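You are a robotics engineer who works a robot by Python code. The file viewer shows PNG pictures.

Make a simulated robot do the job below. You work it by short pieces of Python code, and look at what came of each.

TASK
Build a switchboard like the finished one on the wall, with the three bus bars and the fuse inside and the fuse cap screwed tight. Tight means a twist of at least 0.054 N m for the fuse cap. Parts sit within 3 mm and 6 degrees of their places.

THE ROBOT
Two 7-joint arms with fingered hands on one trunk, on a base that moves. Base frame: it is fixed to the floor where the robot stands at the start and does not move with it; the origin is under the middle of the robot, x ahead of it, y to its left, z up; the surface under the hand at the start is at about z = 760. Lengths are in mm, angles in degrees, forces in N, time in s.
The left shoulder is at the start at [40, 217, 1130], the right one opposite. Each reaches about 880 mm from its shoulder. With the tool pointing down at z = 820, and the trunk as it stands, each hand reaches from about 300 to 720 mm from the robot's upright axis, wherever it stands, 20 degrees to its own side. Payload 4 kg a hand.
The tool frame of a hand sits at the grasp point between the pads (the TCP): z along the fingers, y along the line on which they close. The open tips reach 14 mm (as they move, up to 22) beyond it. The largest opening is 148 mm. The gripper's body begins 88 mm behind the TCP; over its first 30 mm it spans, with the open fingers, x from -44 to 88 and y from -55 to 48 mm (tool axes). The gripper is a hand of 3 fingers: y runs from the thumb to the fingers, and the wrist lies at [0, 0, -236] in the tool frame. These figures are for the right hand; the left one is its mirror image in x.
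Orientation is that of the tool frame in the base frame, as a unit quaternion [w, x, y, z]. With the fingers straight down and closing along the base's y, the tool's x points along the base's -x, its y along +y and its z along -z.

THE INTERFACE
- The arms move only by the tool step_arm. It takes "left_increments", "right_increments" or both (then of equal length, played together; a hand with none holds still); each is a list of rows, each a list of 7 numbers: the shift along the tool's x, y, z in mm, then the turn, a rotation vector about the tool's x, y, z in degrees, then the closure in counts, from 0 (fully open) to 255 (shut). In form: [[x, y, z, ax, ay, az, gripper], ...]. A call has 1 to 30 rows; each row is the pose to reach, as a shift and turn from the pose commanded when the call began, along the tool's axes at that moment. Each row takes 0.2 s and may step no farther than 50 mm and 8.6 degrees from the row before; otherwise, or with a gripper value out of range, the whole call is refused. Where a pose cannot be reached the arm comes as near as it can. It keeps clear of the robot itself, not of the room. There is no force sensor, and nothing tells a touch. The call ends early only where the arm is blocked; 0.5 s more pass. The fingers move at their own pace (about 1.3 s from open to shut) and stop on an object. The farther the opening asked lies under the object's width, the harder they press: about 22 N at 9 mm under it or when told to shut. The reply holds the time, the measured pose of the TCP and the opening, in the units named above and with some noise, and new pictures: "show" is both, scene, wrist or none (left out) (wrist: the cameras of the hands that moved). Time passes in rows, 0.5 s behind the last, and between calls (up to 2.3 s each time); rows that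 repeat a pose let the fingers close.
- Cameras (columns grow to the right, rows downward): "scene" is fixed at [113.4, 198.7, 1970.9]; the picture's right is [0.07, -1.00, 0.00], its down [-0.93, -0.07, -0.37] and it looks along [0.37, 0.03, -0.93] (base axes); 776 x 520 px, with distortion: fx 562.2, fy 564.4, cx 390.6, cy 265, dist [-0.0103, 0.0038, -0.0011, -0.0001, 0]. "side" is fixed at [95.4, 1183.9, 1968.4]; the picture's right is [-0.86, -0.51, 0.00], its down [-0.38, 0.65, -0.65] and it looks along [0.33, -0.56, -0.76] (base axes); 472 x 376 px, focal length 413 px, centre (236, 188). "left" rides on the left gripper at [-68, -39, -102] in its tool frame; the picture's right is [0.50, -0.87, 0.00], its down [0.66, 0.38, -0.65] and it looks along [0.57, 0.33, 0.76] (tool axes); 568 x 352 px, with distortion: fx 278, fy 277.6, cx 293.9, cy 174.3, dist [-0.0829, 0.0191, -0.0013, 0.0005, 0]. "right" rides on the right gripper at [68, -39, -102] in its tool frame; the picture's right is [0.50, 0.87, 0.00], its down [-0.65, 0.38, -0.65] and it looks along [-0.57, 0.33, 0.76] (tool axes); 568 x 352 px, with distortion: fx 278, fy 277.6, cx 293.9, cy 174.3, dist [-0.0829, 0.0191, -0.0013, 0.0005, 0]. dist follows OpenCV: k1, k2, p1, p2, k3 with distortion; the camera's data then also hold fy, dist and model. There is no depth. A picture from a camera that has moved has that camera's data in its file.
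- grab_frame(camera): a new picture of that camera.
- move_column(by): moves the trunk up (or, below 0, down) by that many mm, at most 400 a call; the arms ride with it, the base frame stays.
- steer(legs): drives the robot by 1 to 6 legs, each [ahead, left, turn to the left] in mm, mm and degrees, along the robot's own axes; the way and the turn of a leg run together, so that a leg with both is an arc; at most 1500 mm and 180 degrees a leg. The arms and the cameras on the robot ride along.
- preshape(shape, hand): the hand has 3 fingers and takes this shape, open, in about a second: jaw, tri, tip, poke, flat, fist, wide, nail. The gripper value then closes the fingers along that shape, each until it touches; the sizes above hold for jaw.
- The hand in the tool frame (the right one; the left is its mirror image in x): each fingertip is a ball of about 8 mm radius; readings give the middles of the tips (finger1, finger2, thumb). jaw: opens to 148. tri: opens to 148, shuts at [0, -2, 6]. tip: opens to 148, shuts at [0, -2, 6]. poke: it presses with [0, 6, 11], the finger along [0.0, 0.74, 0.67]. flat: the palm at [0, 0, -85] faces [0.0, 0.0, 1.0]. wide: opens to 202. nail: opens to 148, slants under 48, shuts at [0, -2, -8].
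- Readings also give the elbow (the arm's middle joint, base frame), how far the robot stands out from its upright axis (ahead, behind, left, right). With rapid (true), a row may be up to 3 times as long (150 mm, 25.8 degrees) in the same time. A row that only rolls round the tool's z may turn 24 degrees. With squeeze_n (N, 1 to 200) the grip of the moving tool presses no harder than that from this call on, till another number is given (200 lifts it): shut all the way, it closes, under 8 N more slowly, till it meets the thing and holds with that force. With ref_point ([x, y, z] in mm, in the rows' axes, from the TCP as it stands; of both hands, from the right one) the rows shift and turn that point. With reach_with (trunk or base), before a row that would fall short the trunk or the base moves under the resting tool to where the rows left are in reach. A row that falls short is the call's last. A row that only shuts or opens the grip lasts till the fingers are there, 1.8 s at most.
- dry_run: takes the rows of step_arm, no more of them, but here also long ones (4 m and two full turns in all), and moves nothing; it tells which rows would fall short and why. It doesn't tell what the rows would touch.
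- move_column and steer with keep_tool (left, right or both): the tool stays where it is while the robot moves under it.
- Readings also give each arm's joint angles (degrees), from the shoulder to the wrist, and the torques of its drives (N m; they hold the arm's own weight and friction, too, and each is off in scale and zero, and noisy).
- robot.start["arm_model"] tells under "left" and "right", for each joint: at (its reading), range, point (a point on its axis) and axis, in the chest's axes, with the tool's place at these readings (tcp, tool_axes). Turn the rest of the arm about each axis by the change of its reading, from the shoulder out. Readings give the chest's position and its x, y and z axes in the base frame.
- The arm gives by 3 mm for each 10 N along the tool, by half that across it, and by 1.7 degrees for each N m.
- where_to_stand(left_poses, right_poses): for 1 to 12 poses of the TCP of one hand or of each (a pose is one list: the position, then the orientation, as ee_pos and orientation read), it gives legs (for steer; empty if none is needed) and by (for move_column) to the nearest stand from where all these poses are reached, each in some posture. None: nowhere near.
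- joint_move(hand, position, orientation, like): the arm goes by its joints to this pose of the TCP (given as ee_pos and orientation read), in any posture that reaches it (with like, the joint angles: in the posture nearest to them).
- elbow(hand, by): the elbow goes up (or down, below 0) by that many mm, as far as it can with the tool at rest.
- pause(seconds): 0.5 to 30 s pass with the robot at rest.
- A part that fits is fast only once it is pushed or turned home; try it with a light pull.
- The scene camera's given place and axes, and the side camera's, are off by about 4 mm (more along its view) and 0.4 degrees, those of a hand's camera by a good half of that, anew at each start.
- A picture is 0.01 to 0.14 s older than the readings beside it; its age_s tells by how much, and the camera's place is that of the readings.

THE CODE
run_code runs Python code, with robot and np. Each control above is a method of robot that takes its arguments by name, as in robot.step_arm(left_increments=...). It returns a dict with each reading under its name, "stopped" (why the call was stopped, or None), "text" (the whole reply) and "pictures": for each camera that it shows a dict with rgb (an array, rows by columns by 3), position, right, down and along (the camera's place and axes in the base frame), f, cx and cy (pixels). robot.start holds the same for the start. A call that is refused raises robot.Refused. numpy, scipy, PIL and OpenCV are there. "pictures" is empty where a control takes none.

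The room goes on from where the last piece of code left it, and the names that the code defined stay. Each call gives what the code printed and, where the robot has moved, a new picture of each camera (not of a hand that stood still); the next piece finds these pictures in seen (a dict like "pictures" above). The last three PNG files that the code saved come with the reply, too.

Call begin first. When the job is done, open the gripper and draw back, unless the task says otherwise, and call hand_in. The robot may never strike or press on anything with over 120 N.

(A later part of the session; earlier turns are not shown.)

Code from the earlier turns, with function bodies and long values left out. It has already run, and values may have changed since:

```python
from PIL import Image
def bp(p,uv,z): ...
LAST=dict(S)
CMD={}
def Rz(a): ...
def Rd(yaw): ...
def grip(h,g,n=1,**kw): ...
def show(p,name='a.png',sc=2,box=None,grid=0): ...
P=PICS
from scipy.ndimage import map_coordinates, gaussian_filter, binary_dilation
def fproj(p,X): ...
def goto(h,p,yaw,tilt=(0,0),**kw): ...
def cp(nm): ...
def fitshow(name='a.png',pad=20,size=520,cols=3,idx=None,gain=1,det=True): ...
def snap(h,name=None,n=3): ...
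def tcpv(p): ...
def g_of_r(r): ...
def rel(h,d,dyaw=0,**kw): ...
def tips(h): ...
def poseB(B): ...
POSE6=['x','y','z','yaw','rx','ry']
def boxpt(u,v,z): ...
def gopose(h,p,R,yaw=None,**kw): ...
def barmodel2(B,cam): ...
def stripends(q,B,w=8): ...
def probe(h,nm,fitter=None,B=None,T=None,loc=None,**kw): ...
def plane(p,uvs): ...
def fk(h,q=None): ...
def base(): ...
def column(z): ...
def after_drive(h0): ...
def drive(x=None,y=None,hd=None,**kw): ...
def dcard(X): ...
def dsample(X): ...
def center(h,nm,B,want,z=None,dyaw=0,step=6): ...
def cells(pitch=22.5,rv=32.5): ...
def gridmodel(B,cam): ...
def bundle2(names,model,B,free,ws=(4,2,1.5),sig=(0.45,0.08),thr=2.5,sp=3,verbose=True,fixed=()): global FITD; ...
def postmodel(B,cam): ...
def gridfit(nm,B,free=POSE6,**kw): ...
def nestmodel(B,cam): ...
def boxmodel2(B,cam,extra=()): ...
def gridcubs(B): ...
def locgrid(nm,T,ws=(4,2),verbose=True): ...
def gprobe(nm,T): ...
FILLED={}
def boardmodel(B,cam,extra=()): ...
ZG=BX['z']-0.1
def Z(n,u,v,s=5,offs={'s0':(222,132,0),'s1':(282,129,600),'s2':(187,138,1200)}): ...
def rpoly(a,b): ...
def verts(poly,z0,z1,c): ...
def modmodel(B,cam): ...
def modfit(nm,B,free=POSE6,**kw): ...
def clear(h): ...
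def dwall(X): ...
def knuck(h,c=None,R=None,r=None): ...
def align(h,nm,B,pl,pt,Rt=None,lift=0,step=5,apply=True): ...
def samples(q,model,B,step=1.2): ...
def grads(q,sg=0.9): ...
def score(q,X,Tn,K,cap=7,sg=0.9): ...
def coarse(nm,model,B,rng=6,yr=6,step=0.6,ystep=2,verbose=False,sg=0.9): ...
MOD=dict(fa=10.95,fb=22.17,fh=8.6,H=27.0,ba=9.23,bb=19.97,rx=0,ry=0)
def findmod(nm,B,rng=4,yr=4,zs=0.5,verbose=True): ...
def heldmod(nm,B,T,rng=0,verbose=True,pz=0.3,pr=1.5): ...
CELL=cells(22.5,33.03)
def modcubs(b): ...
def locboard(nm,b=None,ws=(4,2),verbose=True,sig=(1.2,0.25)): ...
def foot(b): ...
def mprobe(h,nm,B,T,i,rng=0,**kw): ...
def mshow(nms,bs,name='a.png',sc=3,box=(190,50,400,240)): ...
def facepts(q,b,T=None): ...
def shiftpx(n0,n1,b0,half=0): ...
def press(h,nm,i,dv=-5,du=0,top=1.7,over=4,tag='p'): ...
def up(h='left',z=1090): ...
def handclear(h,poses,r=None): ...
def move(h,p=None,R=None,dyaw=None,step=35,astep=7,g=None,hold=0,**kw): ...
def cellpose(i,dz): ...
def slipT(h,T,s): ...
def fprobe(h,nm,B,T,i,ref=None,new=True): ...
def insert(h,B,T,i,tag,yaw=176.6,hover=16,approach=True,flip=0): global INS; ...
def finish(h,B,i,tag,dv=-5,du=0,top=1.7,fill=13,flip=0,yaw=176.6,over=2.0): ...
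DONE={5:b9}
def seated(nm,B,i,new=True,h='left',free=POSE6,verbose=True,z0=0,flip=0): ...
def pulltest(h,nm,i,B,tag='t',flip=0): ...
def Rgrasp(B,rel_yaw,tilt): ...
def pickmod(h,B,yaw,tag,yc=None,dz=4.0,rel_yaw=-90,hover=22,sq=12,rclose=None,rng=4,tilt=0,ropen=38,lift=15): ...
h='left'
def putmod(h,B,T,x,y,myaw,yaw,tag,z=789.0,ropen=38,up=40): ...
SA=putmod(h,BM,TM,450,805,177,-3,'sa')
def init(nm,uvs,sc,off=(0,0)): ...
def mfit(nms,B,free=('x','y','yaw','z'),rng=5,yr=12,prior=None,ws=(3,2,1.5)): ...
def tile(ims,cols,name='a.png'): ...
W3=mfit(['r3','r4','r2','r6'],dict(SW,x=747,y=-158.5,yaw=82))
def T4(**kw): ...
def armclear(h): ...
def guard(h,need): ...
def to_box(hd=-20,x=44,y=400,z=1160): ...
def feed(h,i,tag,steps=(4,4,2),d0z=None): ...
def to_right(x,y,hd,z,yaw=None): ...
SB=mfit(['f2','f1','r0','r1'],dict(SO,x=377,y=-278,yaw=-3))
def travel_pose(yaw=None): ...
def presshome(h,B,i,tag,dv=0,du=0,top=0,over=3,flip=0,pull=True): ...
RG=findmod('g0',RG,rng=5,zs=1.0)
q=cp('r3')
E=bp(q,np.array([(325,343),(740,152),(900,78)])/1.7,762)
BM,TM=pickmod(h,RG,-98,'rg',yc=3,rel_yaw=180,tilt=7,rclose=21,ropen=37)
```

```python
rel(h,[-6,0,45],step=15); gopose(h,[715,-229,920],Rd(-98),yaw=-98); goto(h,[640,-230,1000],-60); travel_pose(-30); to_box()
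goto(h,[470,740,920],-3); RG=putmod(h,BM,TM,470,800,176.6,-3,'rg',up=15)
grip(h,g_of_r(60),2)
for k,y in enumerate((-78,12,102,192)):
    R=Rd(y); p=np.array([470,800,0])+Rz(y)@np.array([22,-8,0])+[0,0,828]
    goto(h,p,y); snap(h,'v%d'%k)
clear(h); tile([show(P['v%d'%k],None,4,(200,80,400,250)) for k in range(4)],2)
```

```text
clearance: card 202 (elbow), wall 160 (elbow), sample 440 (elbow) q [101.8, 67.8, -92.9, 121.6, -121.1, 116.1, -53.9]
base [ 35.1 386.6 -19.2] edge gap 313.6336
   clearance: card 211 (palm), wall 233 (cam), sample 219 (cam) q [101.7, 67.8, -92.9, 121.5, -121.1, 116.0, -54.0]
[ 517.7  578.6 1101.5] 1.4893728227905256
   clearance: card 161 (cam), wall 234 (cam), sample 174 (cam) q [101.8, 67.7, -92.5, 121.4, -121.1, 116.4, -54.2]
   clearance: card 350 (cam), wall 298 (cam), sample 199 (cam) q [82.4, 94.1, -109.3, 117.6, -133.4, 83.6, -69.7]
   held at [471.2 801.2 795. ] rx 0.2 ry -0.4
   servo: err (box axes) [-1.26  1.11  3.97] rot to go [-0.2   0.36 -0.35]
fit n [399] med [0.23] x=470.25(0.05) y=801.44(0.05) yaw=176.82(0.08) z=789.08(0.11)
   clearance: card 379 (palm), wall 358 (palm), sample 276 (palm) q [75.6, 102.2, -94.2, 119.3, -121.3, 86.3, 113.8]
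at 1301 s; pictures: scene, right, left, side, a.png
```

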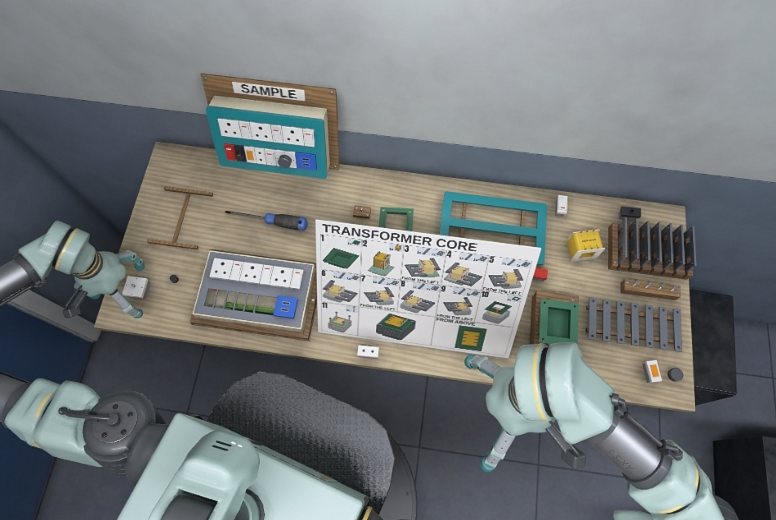

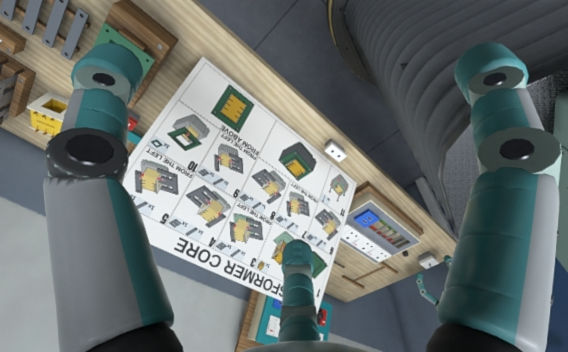

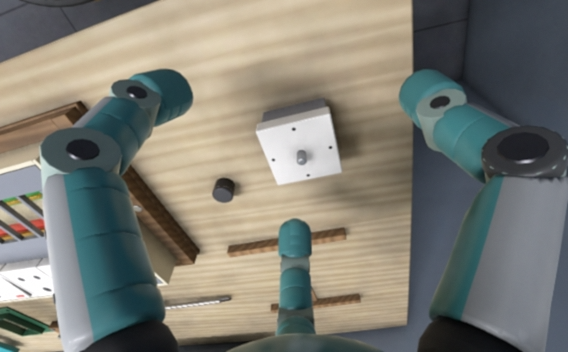

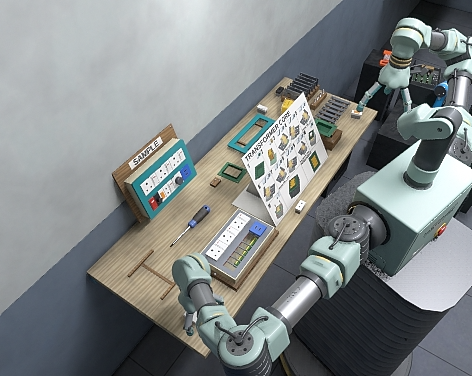

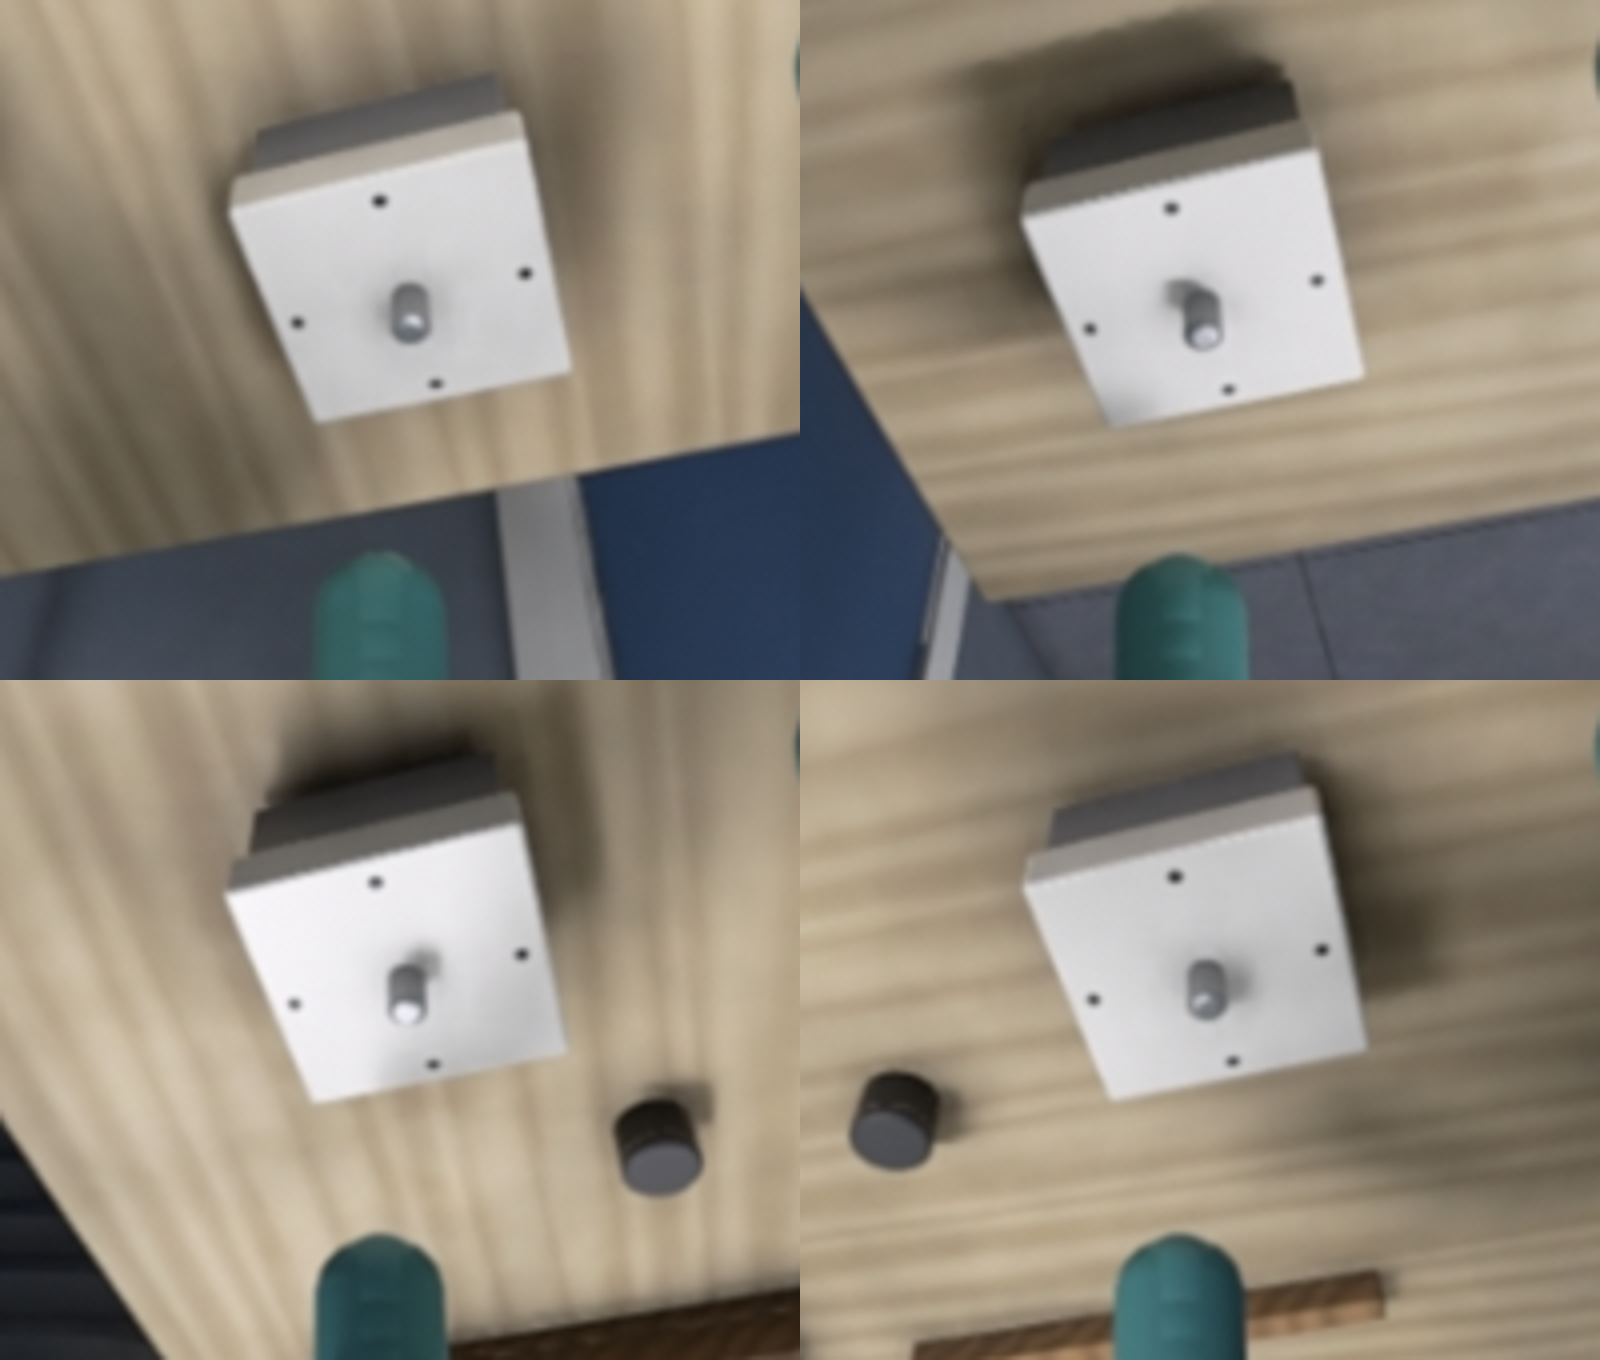

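```python
from scipy.ndimage import map_coordinates
def profile(q,X):
    uv=fproj(q,X.reshape(-1,3)); im=q['rgb'].astype(float)
    return np.stack([map_coordinates(im[...,c],[uv[:,1],uv[:,0]],order=3) for c in range(3)],-1).reshape(X.shape[:-1]+(3,))
ims=[]
for k in range(4):
    nm='v%d'%k; b=findmod(nm,dict(RG,body=0),rng=4,zs=2,verbose=False); b=modfit(nm,b,POSE6,ws=(1.5,),prior=dict(rx=.3,ry=.3),verbose=False); q=cp(nm); o,R=poseB(b); c=(q['position']-o)@R
    ax=int(abs(c[1])>abs(c[0])); sg=np.sign(c[ax]); n=np.zeros(3); n[ax]=sg; t=np.cross([0,0,1],n)
    s=np.arange(-25,25.01,0.05); zs=np.arange(-26,-15.9,0.25)
    X=o+(n*20.25+s[None,:,None]*t+zs[:,None,None]*np.array([0,0,1.]))@R.T; I=profile(q,X); pr=I.mean((0,2)); g=np.gradient(gaussian_filter(pr,3))
    L=(s<-18.5)&(s>-22.5); Rr=(s>18.5)&(s<22.5); l=s[L][g[L].argmin()]; r=s[Rr][g[Rr].argmax()]
    print(nm,'face normal local',n,'width along','v' if ax==0 else 'u','%.2f %.2f -> %.2f'%(l,r,r-l),'med %.2f'%b['_med'])
    ims.append(Image.fromarray(np.clip(np.repeat(I,4,0)*1.5,0,255).astype(np.uint8)))
tile(ims,1)
```

```text
v0 face normal local [0. 1. 0.] width along u -22.50 22.45 -> 44.95 med 0.07
v1 face normal local [-1.  0.  0.] width along v -20.35 22.40 -> 42.75 med 0.15
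v2 face normal local [ 0. -1.  0.] width along u -20.15 20.25 -> 40.40 med 0.15
v3 face normal local [1. 0. 0.] width along v -22.50 20.15 -> 42.65 med 0.11
at 1301 s; pictures: a.png
```

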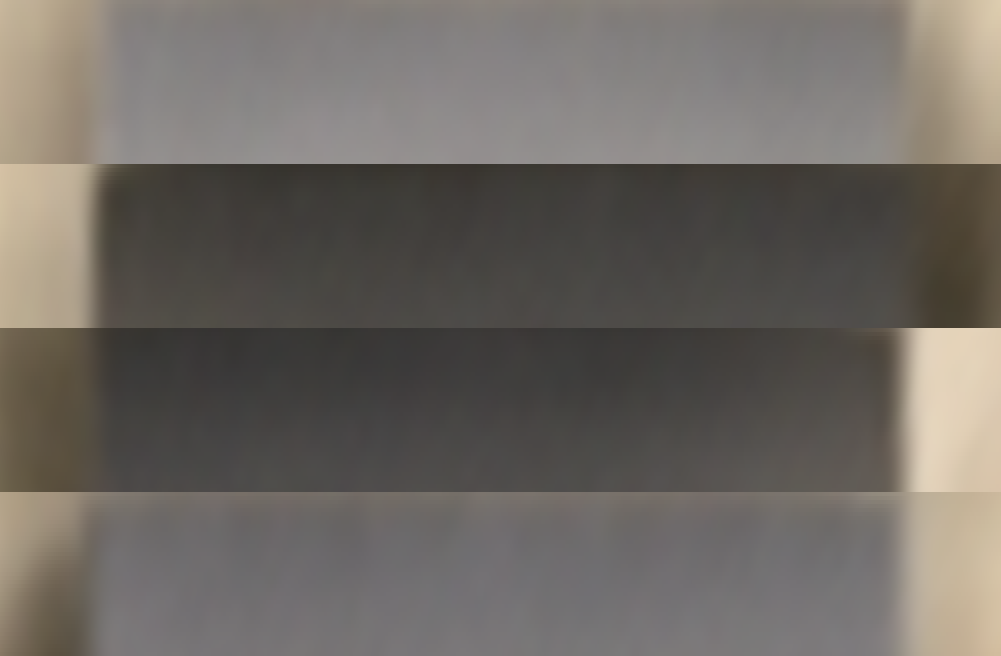

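```python
def bodyw(nm,b,faces=None):
    q=cp(nm); o,R=poseB(b); c=(q['position']-o)@R; out=[]
    ax=int(abs(c[1])>abs(c[0])); sg=np.sign(c[ax]); n=np.zeros(3); n[ax]=sg; t=np.cross([0,0,1],n)
    s=np.arange(-25,25.01,0.05); zs=np.arange(-25.5,-17.9,0.25)
    X=o+(n*20.25+s[None,:,None]*t+zs[:,None,None]*np.array([0,0,1.]))@R.T; I=profile(q,X).mean(0)
    for f in (I[:,0]-I[:,2],I@[.3,.59,.11]):
        e=[]
        for sg_ in (-1,1):
            x=s*sg_; a=f[(x>17.8)&(x<18.6)].mean(); bb=f[(x>21.9)&(x<22.7)].mean(); m=(x>18.6)&(x<21.9)
            e.append((21.9-((f[m]-a)/(bb-a)).mean()*3.3,bb-a))
        out.append('%.2f(%d) %.2f(%d) sum %.2f'%(e[0][0],e[0][1],e[1][0],e[1][1],e[0][0]+e[1][0]))
    print(nm,'width along','v' if ax==0 else 'u',' | '.join(out))
BV={}
for k in range(4):
    nm='v%d'%k; b=findmod(nm,dict(RG,body=0),rng=4,zs=2,verbose=False); b=modfit(nm,b,POSE6,ws=(1.5,),prior=dict(rx=.3,ry=.3),verbose=False); BV[nm]=b; bodyw(nm,b)
for nm in ('v0','v1','v2','v3','rg0','rg1','g0'):
    b=BV.get(nm) or findmod(nm,dict(RG,x=750.5,y=-229,yaw=82.2),rng=3,verbose=False)
    b2=modfit(nm,dict(b,body=1),['ba','bb'],ws=(2,1.5),prior=dict(ba=1,bb=1),verbose=False); print(nm,'u half %.2f v half %.2f'%(b2['ba']+11.25,b2['bb']),np.round(list(b2['_sd'].values()),2))
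for nm,B0 in (('sb0',SB),('sb1',SB),('sa0',SA),('sa1',SA),('f2',SB),('r0',SB)):
    b=findmod(nm,dict(B0,body=0),rng=3,verbose=False,zs=2); b2=modfit(nm,dict(b,body=1),['ba','bb'],ws=(2,1.5),prior=dict(ba=1,bb=1),verbose=False); print(nm,'u half %.2f v half %.2f'%(b2['ba']+11.25,b2['bb']),np.round(list(b2['_sd'].values()),2))
```

```text
v0 width along u 20.08(23) 20.26(21) sum 40.34 | 20.49(15) 20.74(19) sum 41.22
v1 width along v 20.30(19) 20.61(12) sum 40.90 | 20.36(70) -257.13(0) sum -236.77
v2 width along u 20.30(16) 20.16(20) sum 40.46 | 20.37(14) 20.24(88) sum 40.61
v3 width along v 20.62(17) 20.44(25) sum 41.06 | 22.81(3) 20.18(43) sum 42.99
v0 u half 20.12 v half 20.41 [0.11 0.06]
v1 u half 19.66 v half 20.35 [0.07 0.09]
v2 u half 20.13 v half 20.53 [0.09 0.06]
v3 u half 19.99 v half 20.40 [0.06 0.11]
rg0 u half 19.93 v half 20.62 [0.07 0.05]
rg1 u half 20.00 v half 20.56 [0.07 0.04]
g0 u half 20.08 v half 20.38 [0.08 0.06]
sb0 u half 20.03 v half 20.10 [0.06 0.06]
sb1 u half 19.86 v half 20.02 [0.05 0.05]
sa0 u half 20.73 v half 20.33 [0.04 0.05]
sa1 u half 20.37 v half 20.53 [0.05 0.04]
f2 u half 20.39 v half 19.99 [0.08 0.16]
r0 u half 20.44 v half 19.93 [0.15 0.15]
at 1301 s; pictures: none, as the robot has not moved
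```

```python
def press(h,nm,i,dv=-5,du=0,top=1.7,over=4,tag='p',r=None):
    off=tcpv(nm)[0]-P[nm]['cmd'][0]; u,v,n=CELL[i]; zc=ZG+MOD['fh']+top+14
    if CMD[h][0][2]<zc+8: rel(h,[0,0,zc+8-CMD[h][0][2]],step=6)
    if r: move(h,boxpt(u+du,v+dv,zc+16)-off,step=10)
    grip(h,250 if r is None else g_of_r(r),2,squeeze_n=8 if r is None else 20)
    move(h,boxpt(u+du,v+dv,zc+6)-off,step=10); out=[]
    for dz in (3,-over):
        move(h,boxpt(u+du,v+dv,zc+dz)-off,step=1.5); snap(h,tag,n=1); locboard(tag,None,verbose=False); out.append(tcpv(tag)[0][2]-zc)
    print('   press: hover',round(out[0],2),'pressed at',round(out[1],2),'(asked %.1f)'%-over,'tips',LAST[h+'_fingertips'])
    move(h,boxpt(u+du,v+dv,zc+(10 if r is None else 16))-off,step=4)
def presshome(h,B,i,tag,dv=0,du=0,top=0,over=3,flip=0,pull=True,r=None):
    b,e=seated(tag+'e',B,i,h=h,z0=1.1,flip=flip); pc=CMD[h][0].copy()
    if e[2]>4: mshow([tag+'e'],[b],sc=4); raise RuntimeError('not down')
    press(h,tag+'e',i,dv=dv,du=du,top=top+1.6,over=over+1,r=r)
    grip(h,g_of_r(37),2); move(h,pc); b,e=seated(tag+'f',B,i,h=h,z0=1.1,flip=flip); DONE[i]=b
    if pull: pulltest(h,tag+'f',i,B,flip=flip)
def letgo(h,i,fill=10,yaw=176.6):
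    rel(h,[0,0,max(0,INS['d'][2]-INS['d0'][2])],step=2); grip(h,g_of_r(37),3); rel(h,[0,0,18],step=6); gopose(h,CMD[h][0]+[0,5,0],Rd(yaw),yaw=yaw); FILLED[i]=fill
RG=dict(RG,yaw=RG['yaw']-270)
grip(h,g_of_r(38),2); goto(h,[470,800,835],176.8)
BM,TM=pickmod(h,RG,176.8,'rg')
rel(h,[0,0,85],step=25); goto(h,[470,640,900],176.6); goto(h,[452,520,900],176.6); clear(h)
snap(h,'x'); BM,TM=heldmod('x',BM,TM,rng=2.5,pz=1,pr=2); tips(h)
ok=insert(h,BM,TM,11,'i11'); print(ok)
```

```text
clearance: card 371 (palm), wall 335 (palm), sample 251 (palm) q [72.6, 98.0, -93.3, 115.0, -120.5, 83.3, 100.1]
fit n [425] med [0.23] x=469.15(0.05) y=800.83(0.04) yaw=-93.08(0.08) z=789.13(0.11)
   grasp error [-0.23  0.61 -0.21] med 0.28
   clearance: card 371 (palm), wall 337 (palm), sample 251 (palm) q [71.0, 97.0, -95.6, 114.6, -121.4, 78.8, 103.2]
  w 47.6 tips [[-27.7, 14.9, 5.1], [28.3, 15.0, 4.7], [-0.1, -28.7, 5.1]] r [31.45 32.03 28.7 ] tcp-cmd [ 1.04  0.72 -3.89]
   in tool: o [-0.05 -1.52  1.17] rot [-0.13  0.34 90.46]
fit n [337] med [0.22] x=470.48(0.05) y=799.58(0.04) z=806.25(0.10) yaw=-93.16(0.09) rx=0.29(0.10) ry=0.92(0.14)
   in tool: o [ 0.04 -0.83  1.46] rot [ 0.02  0.68 89.97]
   clearance: card 108 (palm), wall 336 (palm), sample 242 (palm) q [81.6, 60.2, -79.6, 134.7, -129.8, 116.6, 140.6]
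fit n [321] med [0.17] x=452.80(0.05) y=520.94(0.05) z=897.08(0.11) yaw=-92.55(0.09) rx=-0.01(0.09) ry=2.35(0.17)
   in tool: o [-0.58 -1.05 -0.21] rot [ 0.3   2.4  91.16]
  w 47.3 tips [[-26.5, 16.6, 6.1], [27.4, 15.8, 5.3], [0.3, -27.8, 5.0]] r [31.27 31.63 27.8 ] tcp-cmd [-0.1 -0.4 -3.1]
   clearance: card 77 (palm), wall 333 (elbow), sample 230 (palm) q [73.2, 57.0, -80.6, 133.7, -135.1, 109.9, 144.9]
fit n [339] med [0.23] x=447.77(0.05) y=494.56(0.04) z=845.82(0.09) yaw=-93.90(0.09) rx=-0.77(0.09) ry=-0.80(0.14)
   in tool: o [-0.69 -0.99 -0.04] rot [-0.17  1.64 90.8 ]
i11a vis-cmd [ 0.98  2.55 -3.45] foot [ 1.41  2.13 12.39] yaw -0.3 rx -0.6 ry -0.8 slip px [0. 0.] cc 1.00
   servo: err (box axes) [1.05 2.44 7.89] rot to go [0.65 0.77 0.31]
i11b vis-cmd [ 0.71  2.81 -3.12] foot [-0.24  0.24  4.83] yaw 0.1 rx 0.0 ry -0.2 slip px [ 0.08 -0.08] cc 0.70
i11c vis-cmd [ 1.11  2.87 -2.33] foot [0.9  0.33 2.3 ] yaw 0.1 rx -0.0 ry -0.2 slip px [-0.5   0.75] cc 0.66
i11c vis-cmd [ 1.37  2.57 -1.9 ] foot [ 0.62 -0.17  2.09] yaw 0.1 rx 0.1 ry -0.3 slip px [-0.75  0.92] cc 0.69
i11c vis-cmd [ 0.13  1.9  -2.87] foot [-1.15 -0.81  0.65] yaw 0.0 rx -0.0 ry -0.2 slip px [-0.84  0.83] cc 0.76
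i11d0 vis-cmd [-0.1   2.13 -1.63] foot [-0.8  -0.24 -0.61] yaw 0.1 rx 0.0 ry -0.2 slip px [-0.83  0.5 ] cc 0.77
i11d1 vis-cmd [-0.47  1.96 -1.76] foot [-0.71 -0.27 -2.74] yaw 0.1 rx 0.0 ry -0.1 slip px [-0.83  0.5 ] cc 0.76
i11d2 vis-cmd [-0.67  1.76 -2.69] foot [-0.54 -0.41 -7.68] yaw 0.1 rx -0.0 ry -0.1 slip px [-0.83  0.33] cc 0.68
i11d3 vis-cmd [-1.07  1.35 -2.6 ] foot [ -0.58  -0.43 -11.58] yaw 0.1 rx -0.1 ry -0.2 slip px [-0.67  0.58] cc 0.75
i11d4 vis-cmd [-1.37  1.44 -1.64] foot [ -0.47  -0.13 -12.62] yaw 0.1 rx -0.1 ry -0.2 slip px [-0.75  0.58] cc 0.75
True
at 1332 s; pictures: scene, left, side, a.png
```

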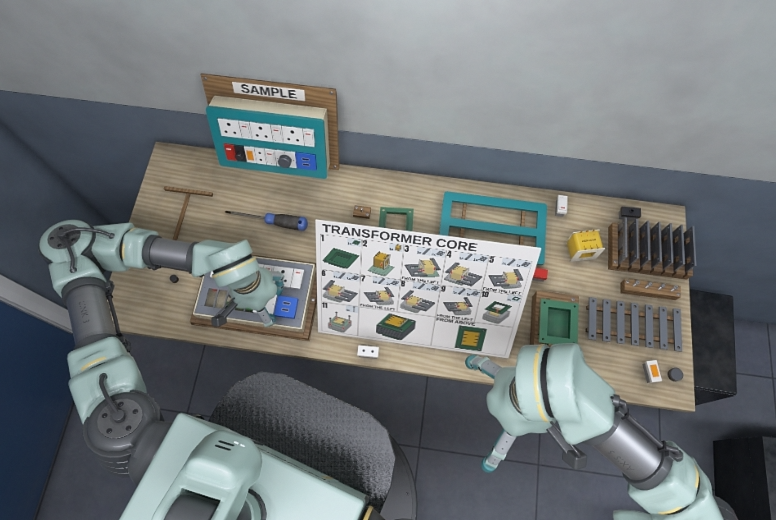

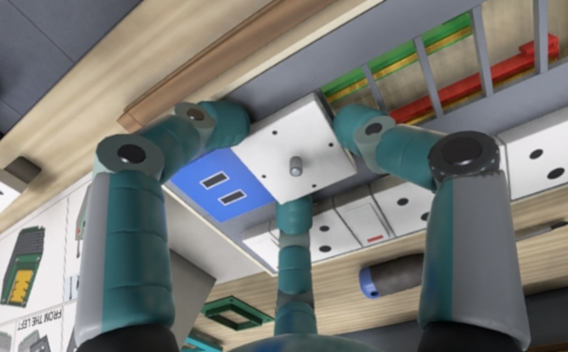

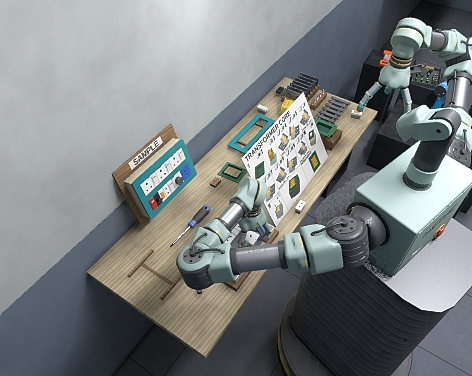

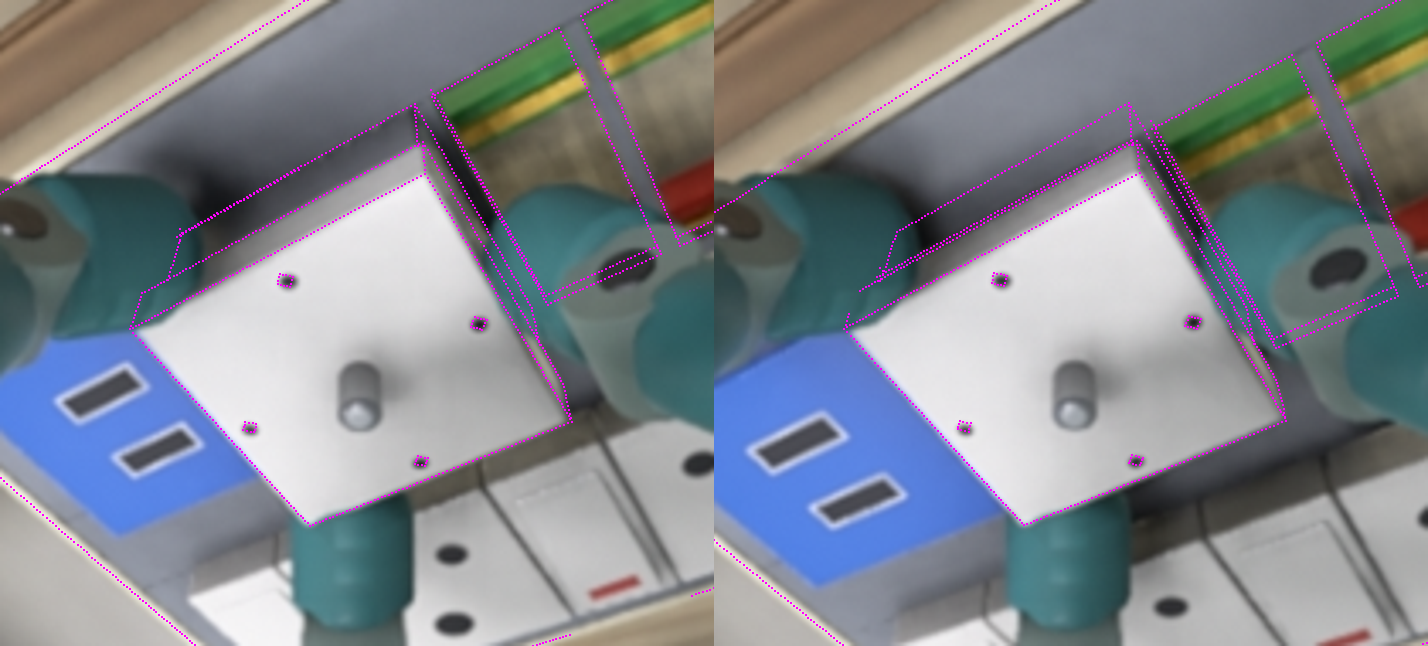

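```python
letgo(h,11,10); presshome(h,INS['B'],11,'i11',r=15)
tile([show(P[n],None,3,(190,40,400,220)) for n in ('p','t0','t1')],3)
```

```text
i11e cell 11 offset [0.11 0.63 0.9 ] yaw 0.5 rx -0.0 ry 1.3 med 0.19 n 261
   press: hover 2.1 pressed at 0.45 (asked -4.0) tips [[-13.0, 6.0, 5.6], [13.2, 7.2, 6.4], [0.4, -14.3, 5.7]]
i11f cell 11 offset [0.07 0.23 0.92] yaw 0.5 rx -0.0 ry 1.5 med 0.19 n 262
   pull: module moved against the grid by [ 0.03  0.06 -0.15]  box rose by -0.9
at 1369 s; pictures: scene, left, side, a.png
```

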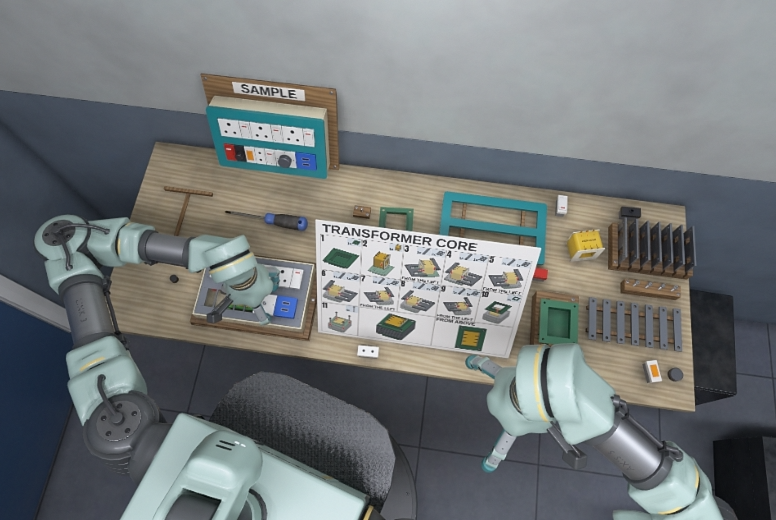

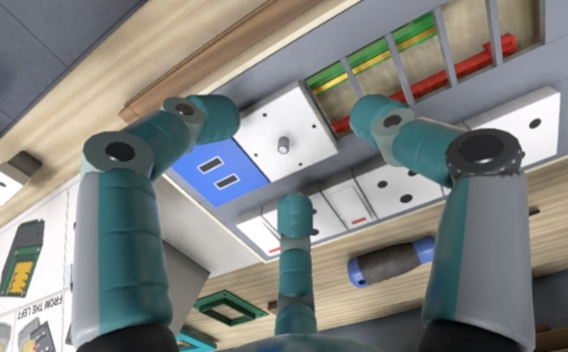

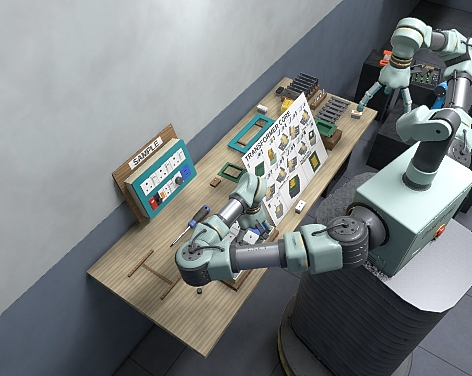

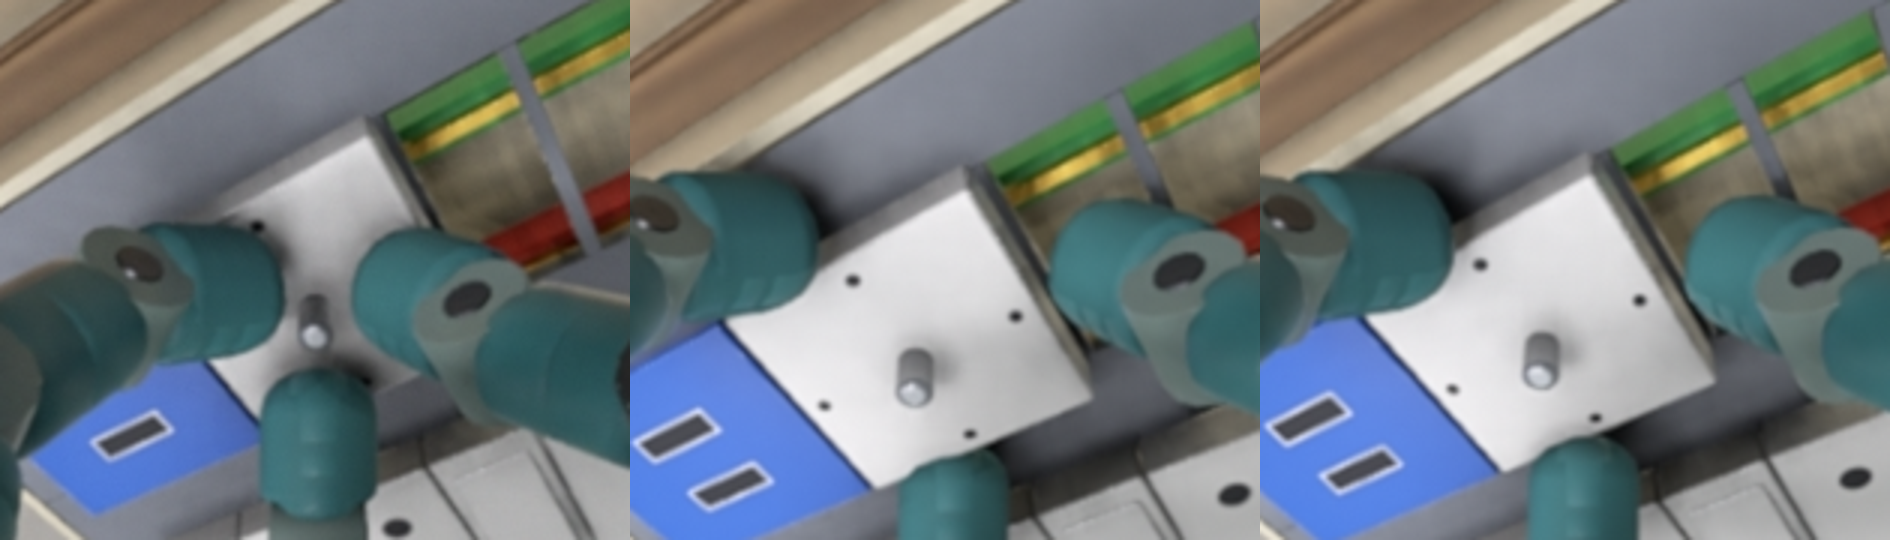

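```python
print(P['t0']['tips'],tcpv('t0')[0][2]-ZG,tcpv('t1')[0][2]-ZG)
to_right(-10,-225,-52,1270,yaw=20)
goto(h,[640,-190,1000],-60); clear(h); guard(h,60)
goto(h,[700,-165,900],-90); clear(h); guard(h,50)
grip(h,g_of_r(26),1); gopose(h,[728,-158,850],Rgrasp(W3,180,3),yaw=-94); clear(h); guard(h,60)
BM,TM=pickmod(h,W3,-94,'w3',yc=11.5,rel_yaw=180,rclose=14,ropen=26,sq=10,tilt=3)
```

```text
[[-27.8, 15.5, 5.7], [27.7, 14.7, 4.9], [-0.2, -27.0, 4.3]] 14.716626437716286 18.854558998764333
   clearance: card 213 (palm), wall 233 (cam), sample 217 (cam) q [110.0, 67.8, -101.3, 122.3, -116.7, 112.7, -33.5]
base [ -16.8 -217.3  -52.9] edge gap 319.63720000000006
   clearance: card 206 (elbow), wall 191 (elbow), sample 462 (elbow) q [110.1, 67.8, -101.2, 122.4, -116.6, 112.7, -33.6]
[ 482.9 -328.1 1098. ] -13.553454257319595
   clearance: card 142 (palm), wall 109 (palm), sample 380 (elbow) q [103.9, 86.2, -110.4, 100.2, -121.3, 100.3, -114.2]
   clearance: card 140 (fore), wall 48 (palm), sample 390 (elbow) q [88.2, 79.1, -114.5, 78.7, -106.2, 75.4, -149.8]
   clearance: card 118 (fore), wall 23 (palm), sample 398 (elbow) q [78.5, 74.2, -113.9, 67.9, -98.1, 63.3, -156.2]
   clearance: card 97 (elbow), wall 15 (palm), sample 408 (elbow) q [70.7, 69.2, -112.0, 58.8, -90.7, 58.2, -160.3]
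fit n [233] med [0.16] x=748.99(0.08) y=-157.72(0.11) yaw=86.03(0.14) z=789.92(0.21)
   grasp error [-0.35  0.44  0.82] med 0.21
   clearance: card 84 (elbow), wall 14 (palm), sample 413 (elbow) q [67.1, 67.1, -111.0, 55.6, -88.1, 55.8, -161.2]
  w 21.7 tips [[-17.2, 8.9, 5.3], [15.5, 9.1, 6.7], [-0.2, -15.9, 4.8]] r [19.37 17.97 15.9 ] tcp-cmd [1.07 0.66 0.39]
   in tool: o [ 0.34 12.59  2.1 ] rot [  2.14   0.08 179.97]
fit n [137] med [0.12] x=748.99(0.09) y=-159.00(0.11) z=806.05(0.16) yaw=86.67(0.18) rx=0.34(0.20) ry=-0.46(0.20)
   in tool: o [-0.1  12.48  1.54] rot [   3.46   -0.47 -179.2 ]
at 1398 s; pictures: scene, right, left, side, a.png
```

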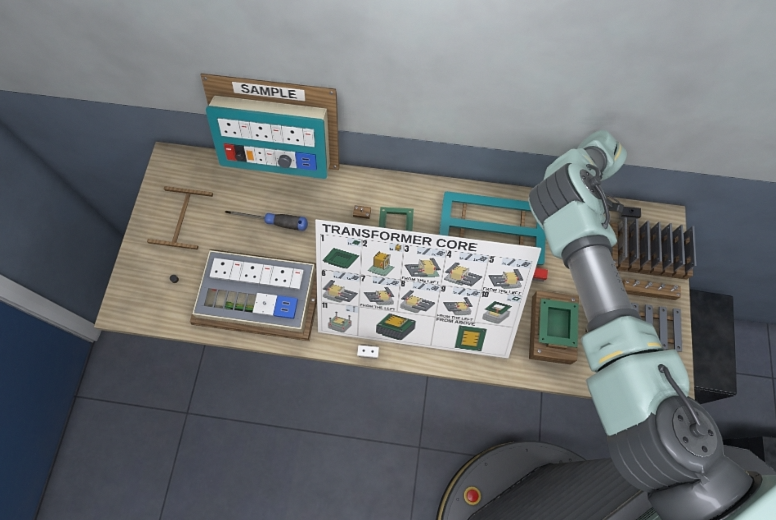

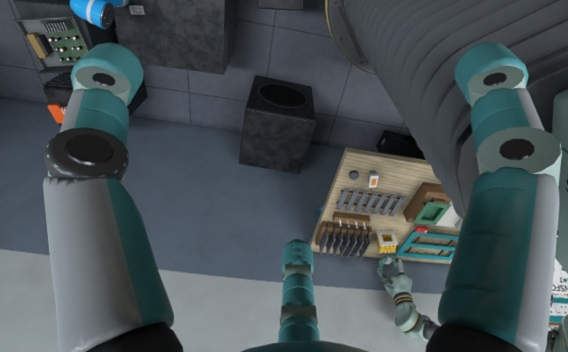

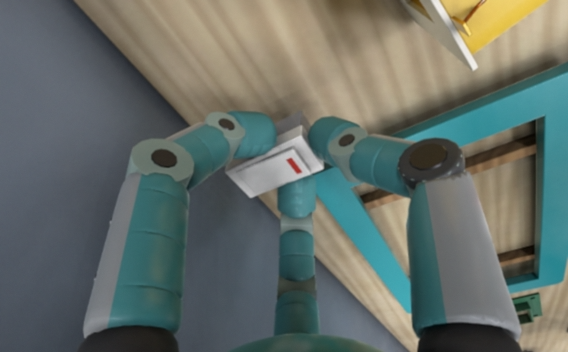

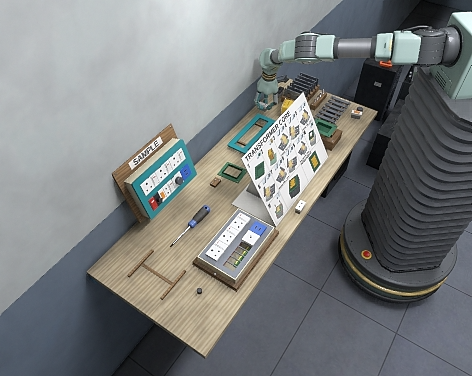

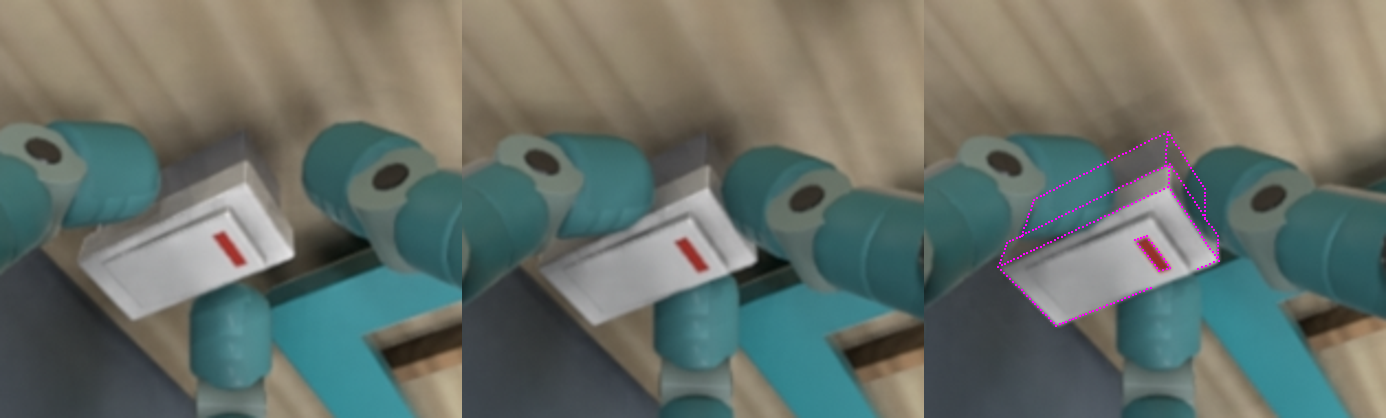

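```python
def regrip(B,T,tag,myaw=-93.4,pyaw=86.6,yc=9,rclose=10):
    goto(h,[470,740,920],pyaw); b=putmod(h,B,T,460,800,myaw,pyaw,tag,ropen=28,up=15)
    b=dict(b,yaw=-93.4+(b['yaw']+93.4+90)%180-90) if B['type'] in ('pin2','lamp','fuse') else b
    grip(h,g_of_r(38),2); goto(h,[460,808,840],176.6)
    return pickmod(h,b,176.6,tag,yc=yc,rclose=rclose,sq=10)
def bring(B,T,i):
    u,v,n=CELL[i]; rel(h,[0,0,max(0,895-CMD[h][0][2])],step=25); goto(h,boxpt(u-20,v,900),176.6); clear(h)
    snap(h,'x'); B,T=heldmod('x',B,T,rng=2.5,pz=1,pr=2); tips(h); return B,T
rel(h,[-4,0,45],step=15); gopose(h,[705,-165,920],Rd(-94),yaw=-94); goto(h,[640,-190,1000],-60); travel_pose(30); to_box()
BM,TM=regrip(BM,TM,'w3'); BM,TM=bring(BM,TM,10)
if TM[0][1]>1.5:
    ok=insert(h,BM,TM,10,'i10'); print(ok)
```

```text
clearance: card 179 (elbow), wall 187 (elbow), sample 450 (elbow) q [95.7, 67.9, -83.5, 121.2, -124.3, 122.4, 4.4]
base [ 44.1 397.4 -20.5] edge gap 305.4544
   clearance: card 209 (palm), wall 226 (cam), sample 213 (cam) q [95.6, 68.0, -83.5, 121.3, -124.3, 122.4, 4.4]
[ 532.   577.9 1101.5] 62.10426785704458
   clearance: card 163 (palm), wall 228 (cam), sample 170 (cam) q [96.3, 68.0, -84.0, 121.2, -124.0, 122.2, 4.5]
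   clearance: card 369 (palm), wall 318 (cam), sample 243 (palm) q [74.1, 96.3, -101.6, 113.8, -121.0, 79.7, 12.7]
   held at [459.1 799.6 795.1] rx 0.2 ry 1.0
   servo: err (box axes) [ 0.44 -0.84  4.1 ] rot to go [-0.16 -1.04  0.37]
fit n [250] med [0.3] x=459.37(0.09) y=799.51(0.10) yaw=-93.57(0.16) z=788.40(0.18)
   clearance: card 380 (palm), wall 346 (palm), sample 264 (palm) q [77.6, 102.4, -101.2, 118.7, -122.4, 80.8, 102.0]
fit n [324] med [0.26] x=460.69(0.08) y=799.19(0.07) yaw=-93.39(0.11) z=789.49(0.16)
   grasp error [-0.29 -0.19 -0.51] med 0.29
   clearance: card 379 (palm), wall 345 (palm), sample 262 (palm) q [76.3, 100.8, -104.4, 117.1, -122.4, 75.5, 104.6]
  w 28.5 tips [[-29.3, 14.8, 6.2], [26.9, 13.4, 6.6], [0.7, -10.1, 4.4]] r [32.83 30.05 10.12] tcp-cmd [ 1.31 -2.12  0.05]
   in tool: o [-0.73  7.69  1.31] rot [ 0.36  3.75 90.7 ]
fit n [213] med [0.13] x=460.43(0.08) y=800.14(0.07) z=803.76(0.16) yaw=-92.80(0.11) rx=0.03(0.16) ry=3.53(0.15)
   in tool: o [-0.63  7.68  1.24] rot [ 0.14  3.55 90.59]
   clearance: card 135 (palm), wall 340 (palm), sample 246 (palm) q [84.1, 66.4, -85.1, 138.9, -128.5, 111.6, 143.4]
fit n [213] med [0.24] x=451.75(0.10) y=538.83(0.10) z=898.97(0.21) yaw=-93.68(0.12) rx=0.20(0.18) ry=2.72(0.16)
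   in tool: o [-0.57  8.04  1.6 ] rot [ 0.29  2.69 89.7 ]
  w 27.9 tips [[-28.5, 14.9, 5.9], [26.5, 15.2, 6.1], [0.1, -10.6, 4.3]] r [32.16 30.55 10.6 ] tcp-cmd [ 3.47 -3.87  0.6 ]
   clearance: card 117 (palm), wall 340 (palm), sample 232 (palm) q [74.9, 65.7, -86.3, 137.8, -133.7, 103.0, 147.7]
fit n [206] med [0.29] x=448.85(0.07) y=526.57(0.07) z=847.95(0.12) yaw=-92.64(0.13) rx=-0.22(0.17) ry=0.57(0.16)
   in tool: o [-0.54  8.05  1.53] rot [ 0.08  3.07 90.19]
i10a vis-cmd [ 2.91  1.33 -0.96] foot [ 2.64  1.33 15.09] yaw 0.8 rx -0.1 ry 0.6 slip px [0. 0.] cc 1.00
   servo: err (box axes) [ 2.91  1.4  10.59] rot to go [ 0.14 -0.58 -0.8 ]
i10b vis-cmd [ 2.99  2.12 -0.78] foot [-0.01  0.79  4.7 ] yaw -0.2 rx -0.2 ry -0.2 slip px [0.42 0.  ] cc 0.88
i10c vis-cmd [ 2.96  2.11 -0.63] foot [-0.01 -0.43  1.67] yaw -0.2 rx -0.2 ry -0.3 slip px [ 0.08 -0.59] cc 0.86
i10c vis-cmd [ 3.    1.75 -0.43] foot [ 0.05 -0.45  1.73] yaw -0.2 rx -0.2 ry -0.4 slip px [ 0.08 -0.59] cc 0.86
i10c vis-cmd [ 3.02  1.42 -0.25] foot [ 0.18 -0.08  1.74] yaw -0.2 rx -0.2 ry -0.4 slip px [0.17 0.  ] cc 0.84
i10d0 vis-cmd [ 2.45  1.85 -0.83] foot [-0.56  0.42 -1.35] yaw -0.2 rx -0.2 ry -0.4 slip px [0.33 0.  ] cc 0.83
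i10d1 vis-cmd [ 2.57  2.19 -1.22] foot [ 0.02  0.54 -3.73] yaw -0.2 rx -0.3 ry -0.3 slip px [0.17 0.17] cc 0.83
i10d2 vis-cmd [ 3.03  2.51 -0.67] foot [ 0.44  0.12 -7.18] yaw -0.2 rx -0.3 ry -0.3 slip px [-0.25 -0.42] cc 0.75
i10d3 vis-cmd [ 2.35  2.52 -0.45] foot [ -0.44   0.05 -10.95] yaw -0.2 rx -0.2 ry -0.4 slip px [-0.34 -0.42] cc 0.75
i10d4 vis-cmd [ 2.36  2.53 -0.7 ] foot [ -0.38  -0.05 -13.22] yaw -0.2 rx -0.3 ry -0.3 slip px [-0.08 -0.66] cc 0.77
True
at 1458 s; pictures: scene, right, left, side, a.png
```

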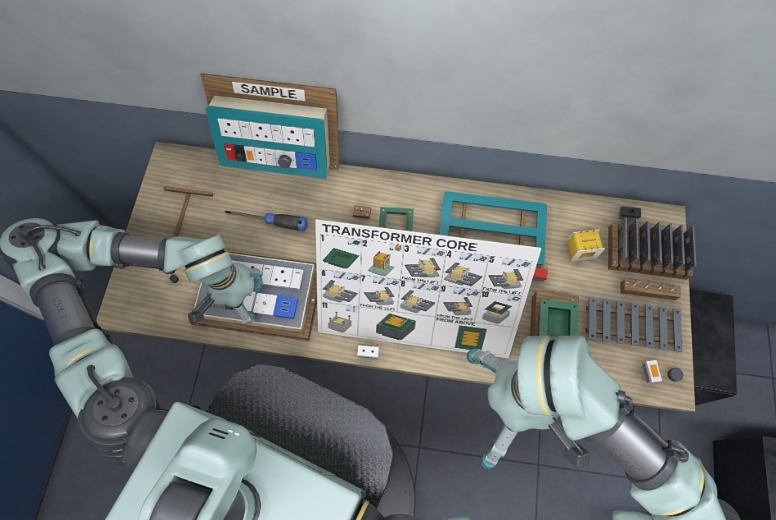

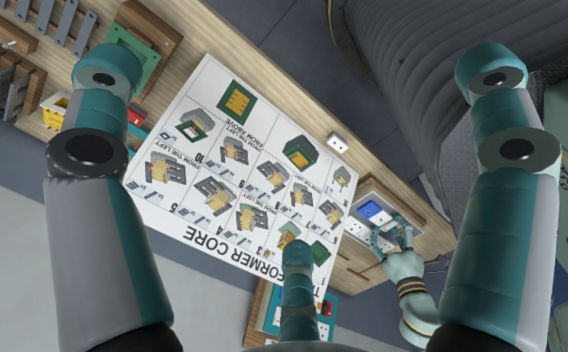

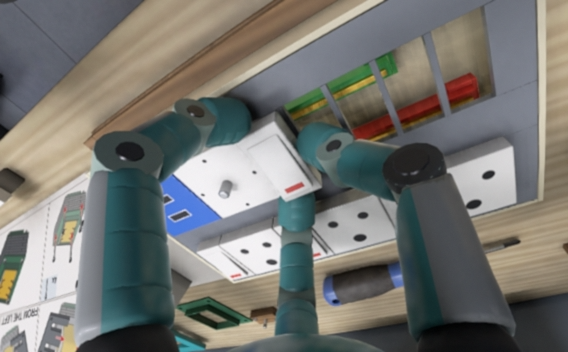

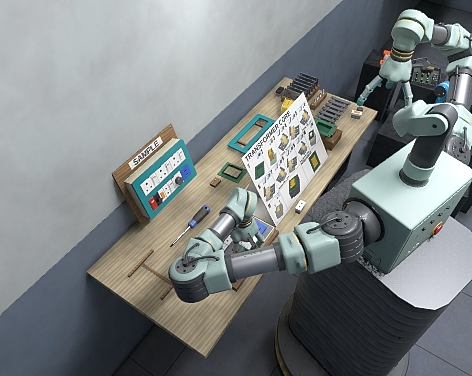

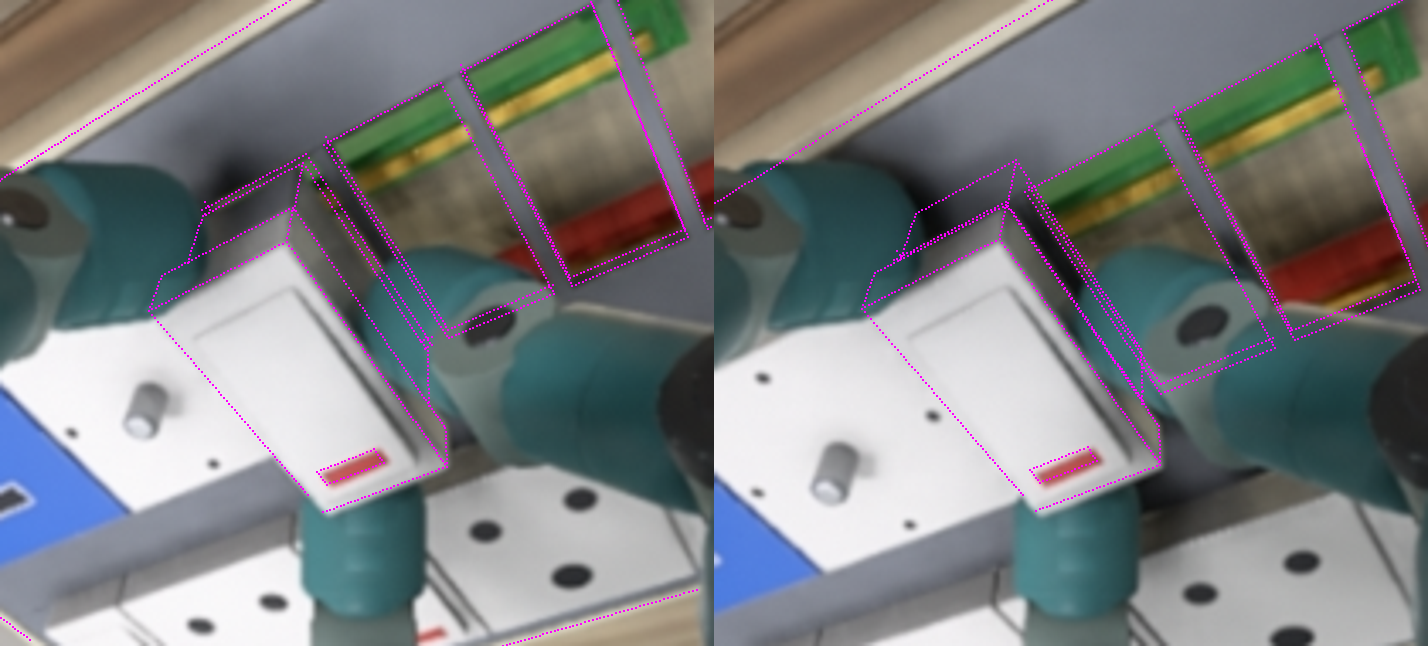

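```python
letgo(h,10,13); presshome(h,INS['B'],10,'i10',dv=-5,top=1.7); print(P['t0']['tips'])
i1=tile([show(P[n],None,2.5,(190,40,400,220)) for n in ('i10f','t0','t1')],3,None)
rel(h,[0,10,90],step=25); goto(h,[450,560,950],60); drive(-110,370,None); clear(h)
goto(h,[310,400,930],-60); clear(h); goto(h,[335,285,880],-93); clear(h); snap(h,'n0')
tile([i1,show(P['n0'],None,2.5)],1)
```

```text
i10e cell 10 offset [0.27 0.13 0.31] yaw 0.6 rx 0.2 ry 3.0 med 0.15 n 185
   press: hover 2.63 pressed at 0.48 (asked -4.0) tips [[-7.7, 5.2, 5.9], [7.5, 3.6, 4.3], [0.7, -9.9, 6.3]]
i10f cell 10 offset [0.24 0.34 0.52] yaw 0.5 rx 0.0 ry 2.7 med 0.15 n 193
   pull: module moved against the grid by [0.03 0.04 0.04]  box rose by 0.6
[[-28.5, 13.8, 6.1], [27.8, 14.9, 5.3], [0.3, -23.6, 3.5]]
base [-109.4  371.7  -21. ] edge gap 457.00120000000004
   clearance: card 222 (palm), wall 456 (cam), sample 376 (cam) q [103.7, 68.1, -95.7, 138.7, -117.5, 111.0, 24.9]
   clearance: card 157 (palm), wall 424 (elbow), sample 382 (palm) q [106.4, 43.0, -104.5, 128.6, -111.6, 95.9, -75.1]
   clearance: card 105 (palm), wall 394 (elbow), sample 352 (palm) q [100.6, 23.9, -107.6, 109.7, -111.1, 88.5, -104.8]
at 1506 s; pictures: scene, right, left, side, a.png
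```

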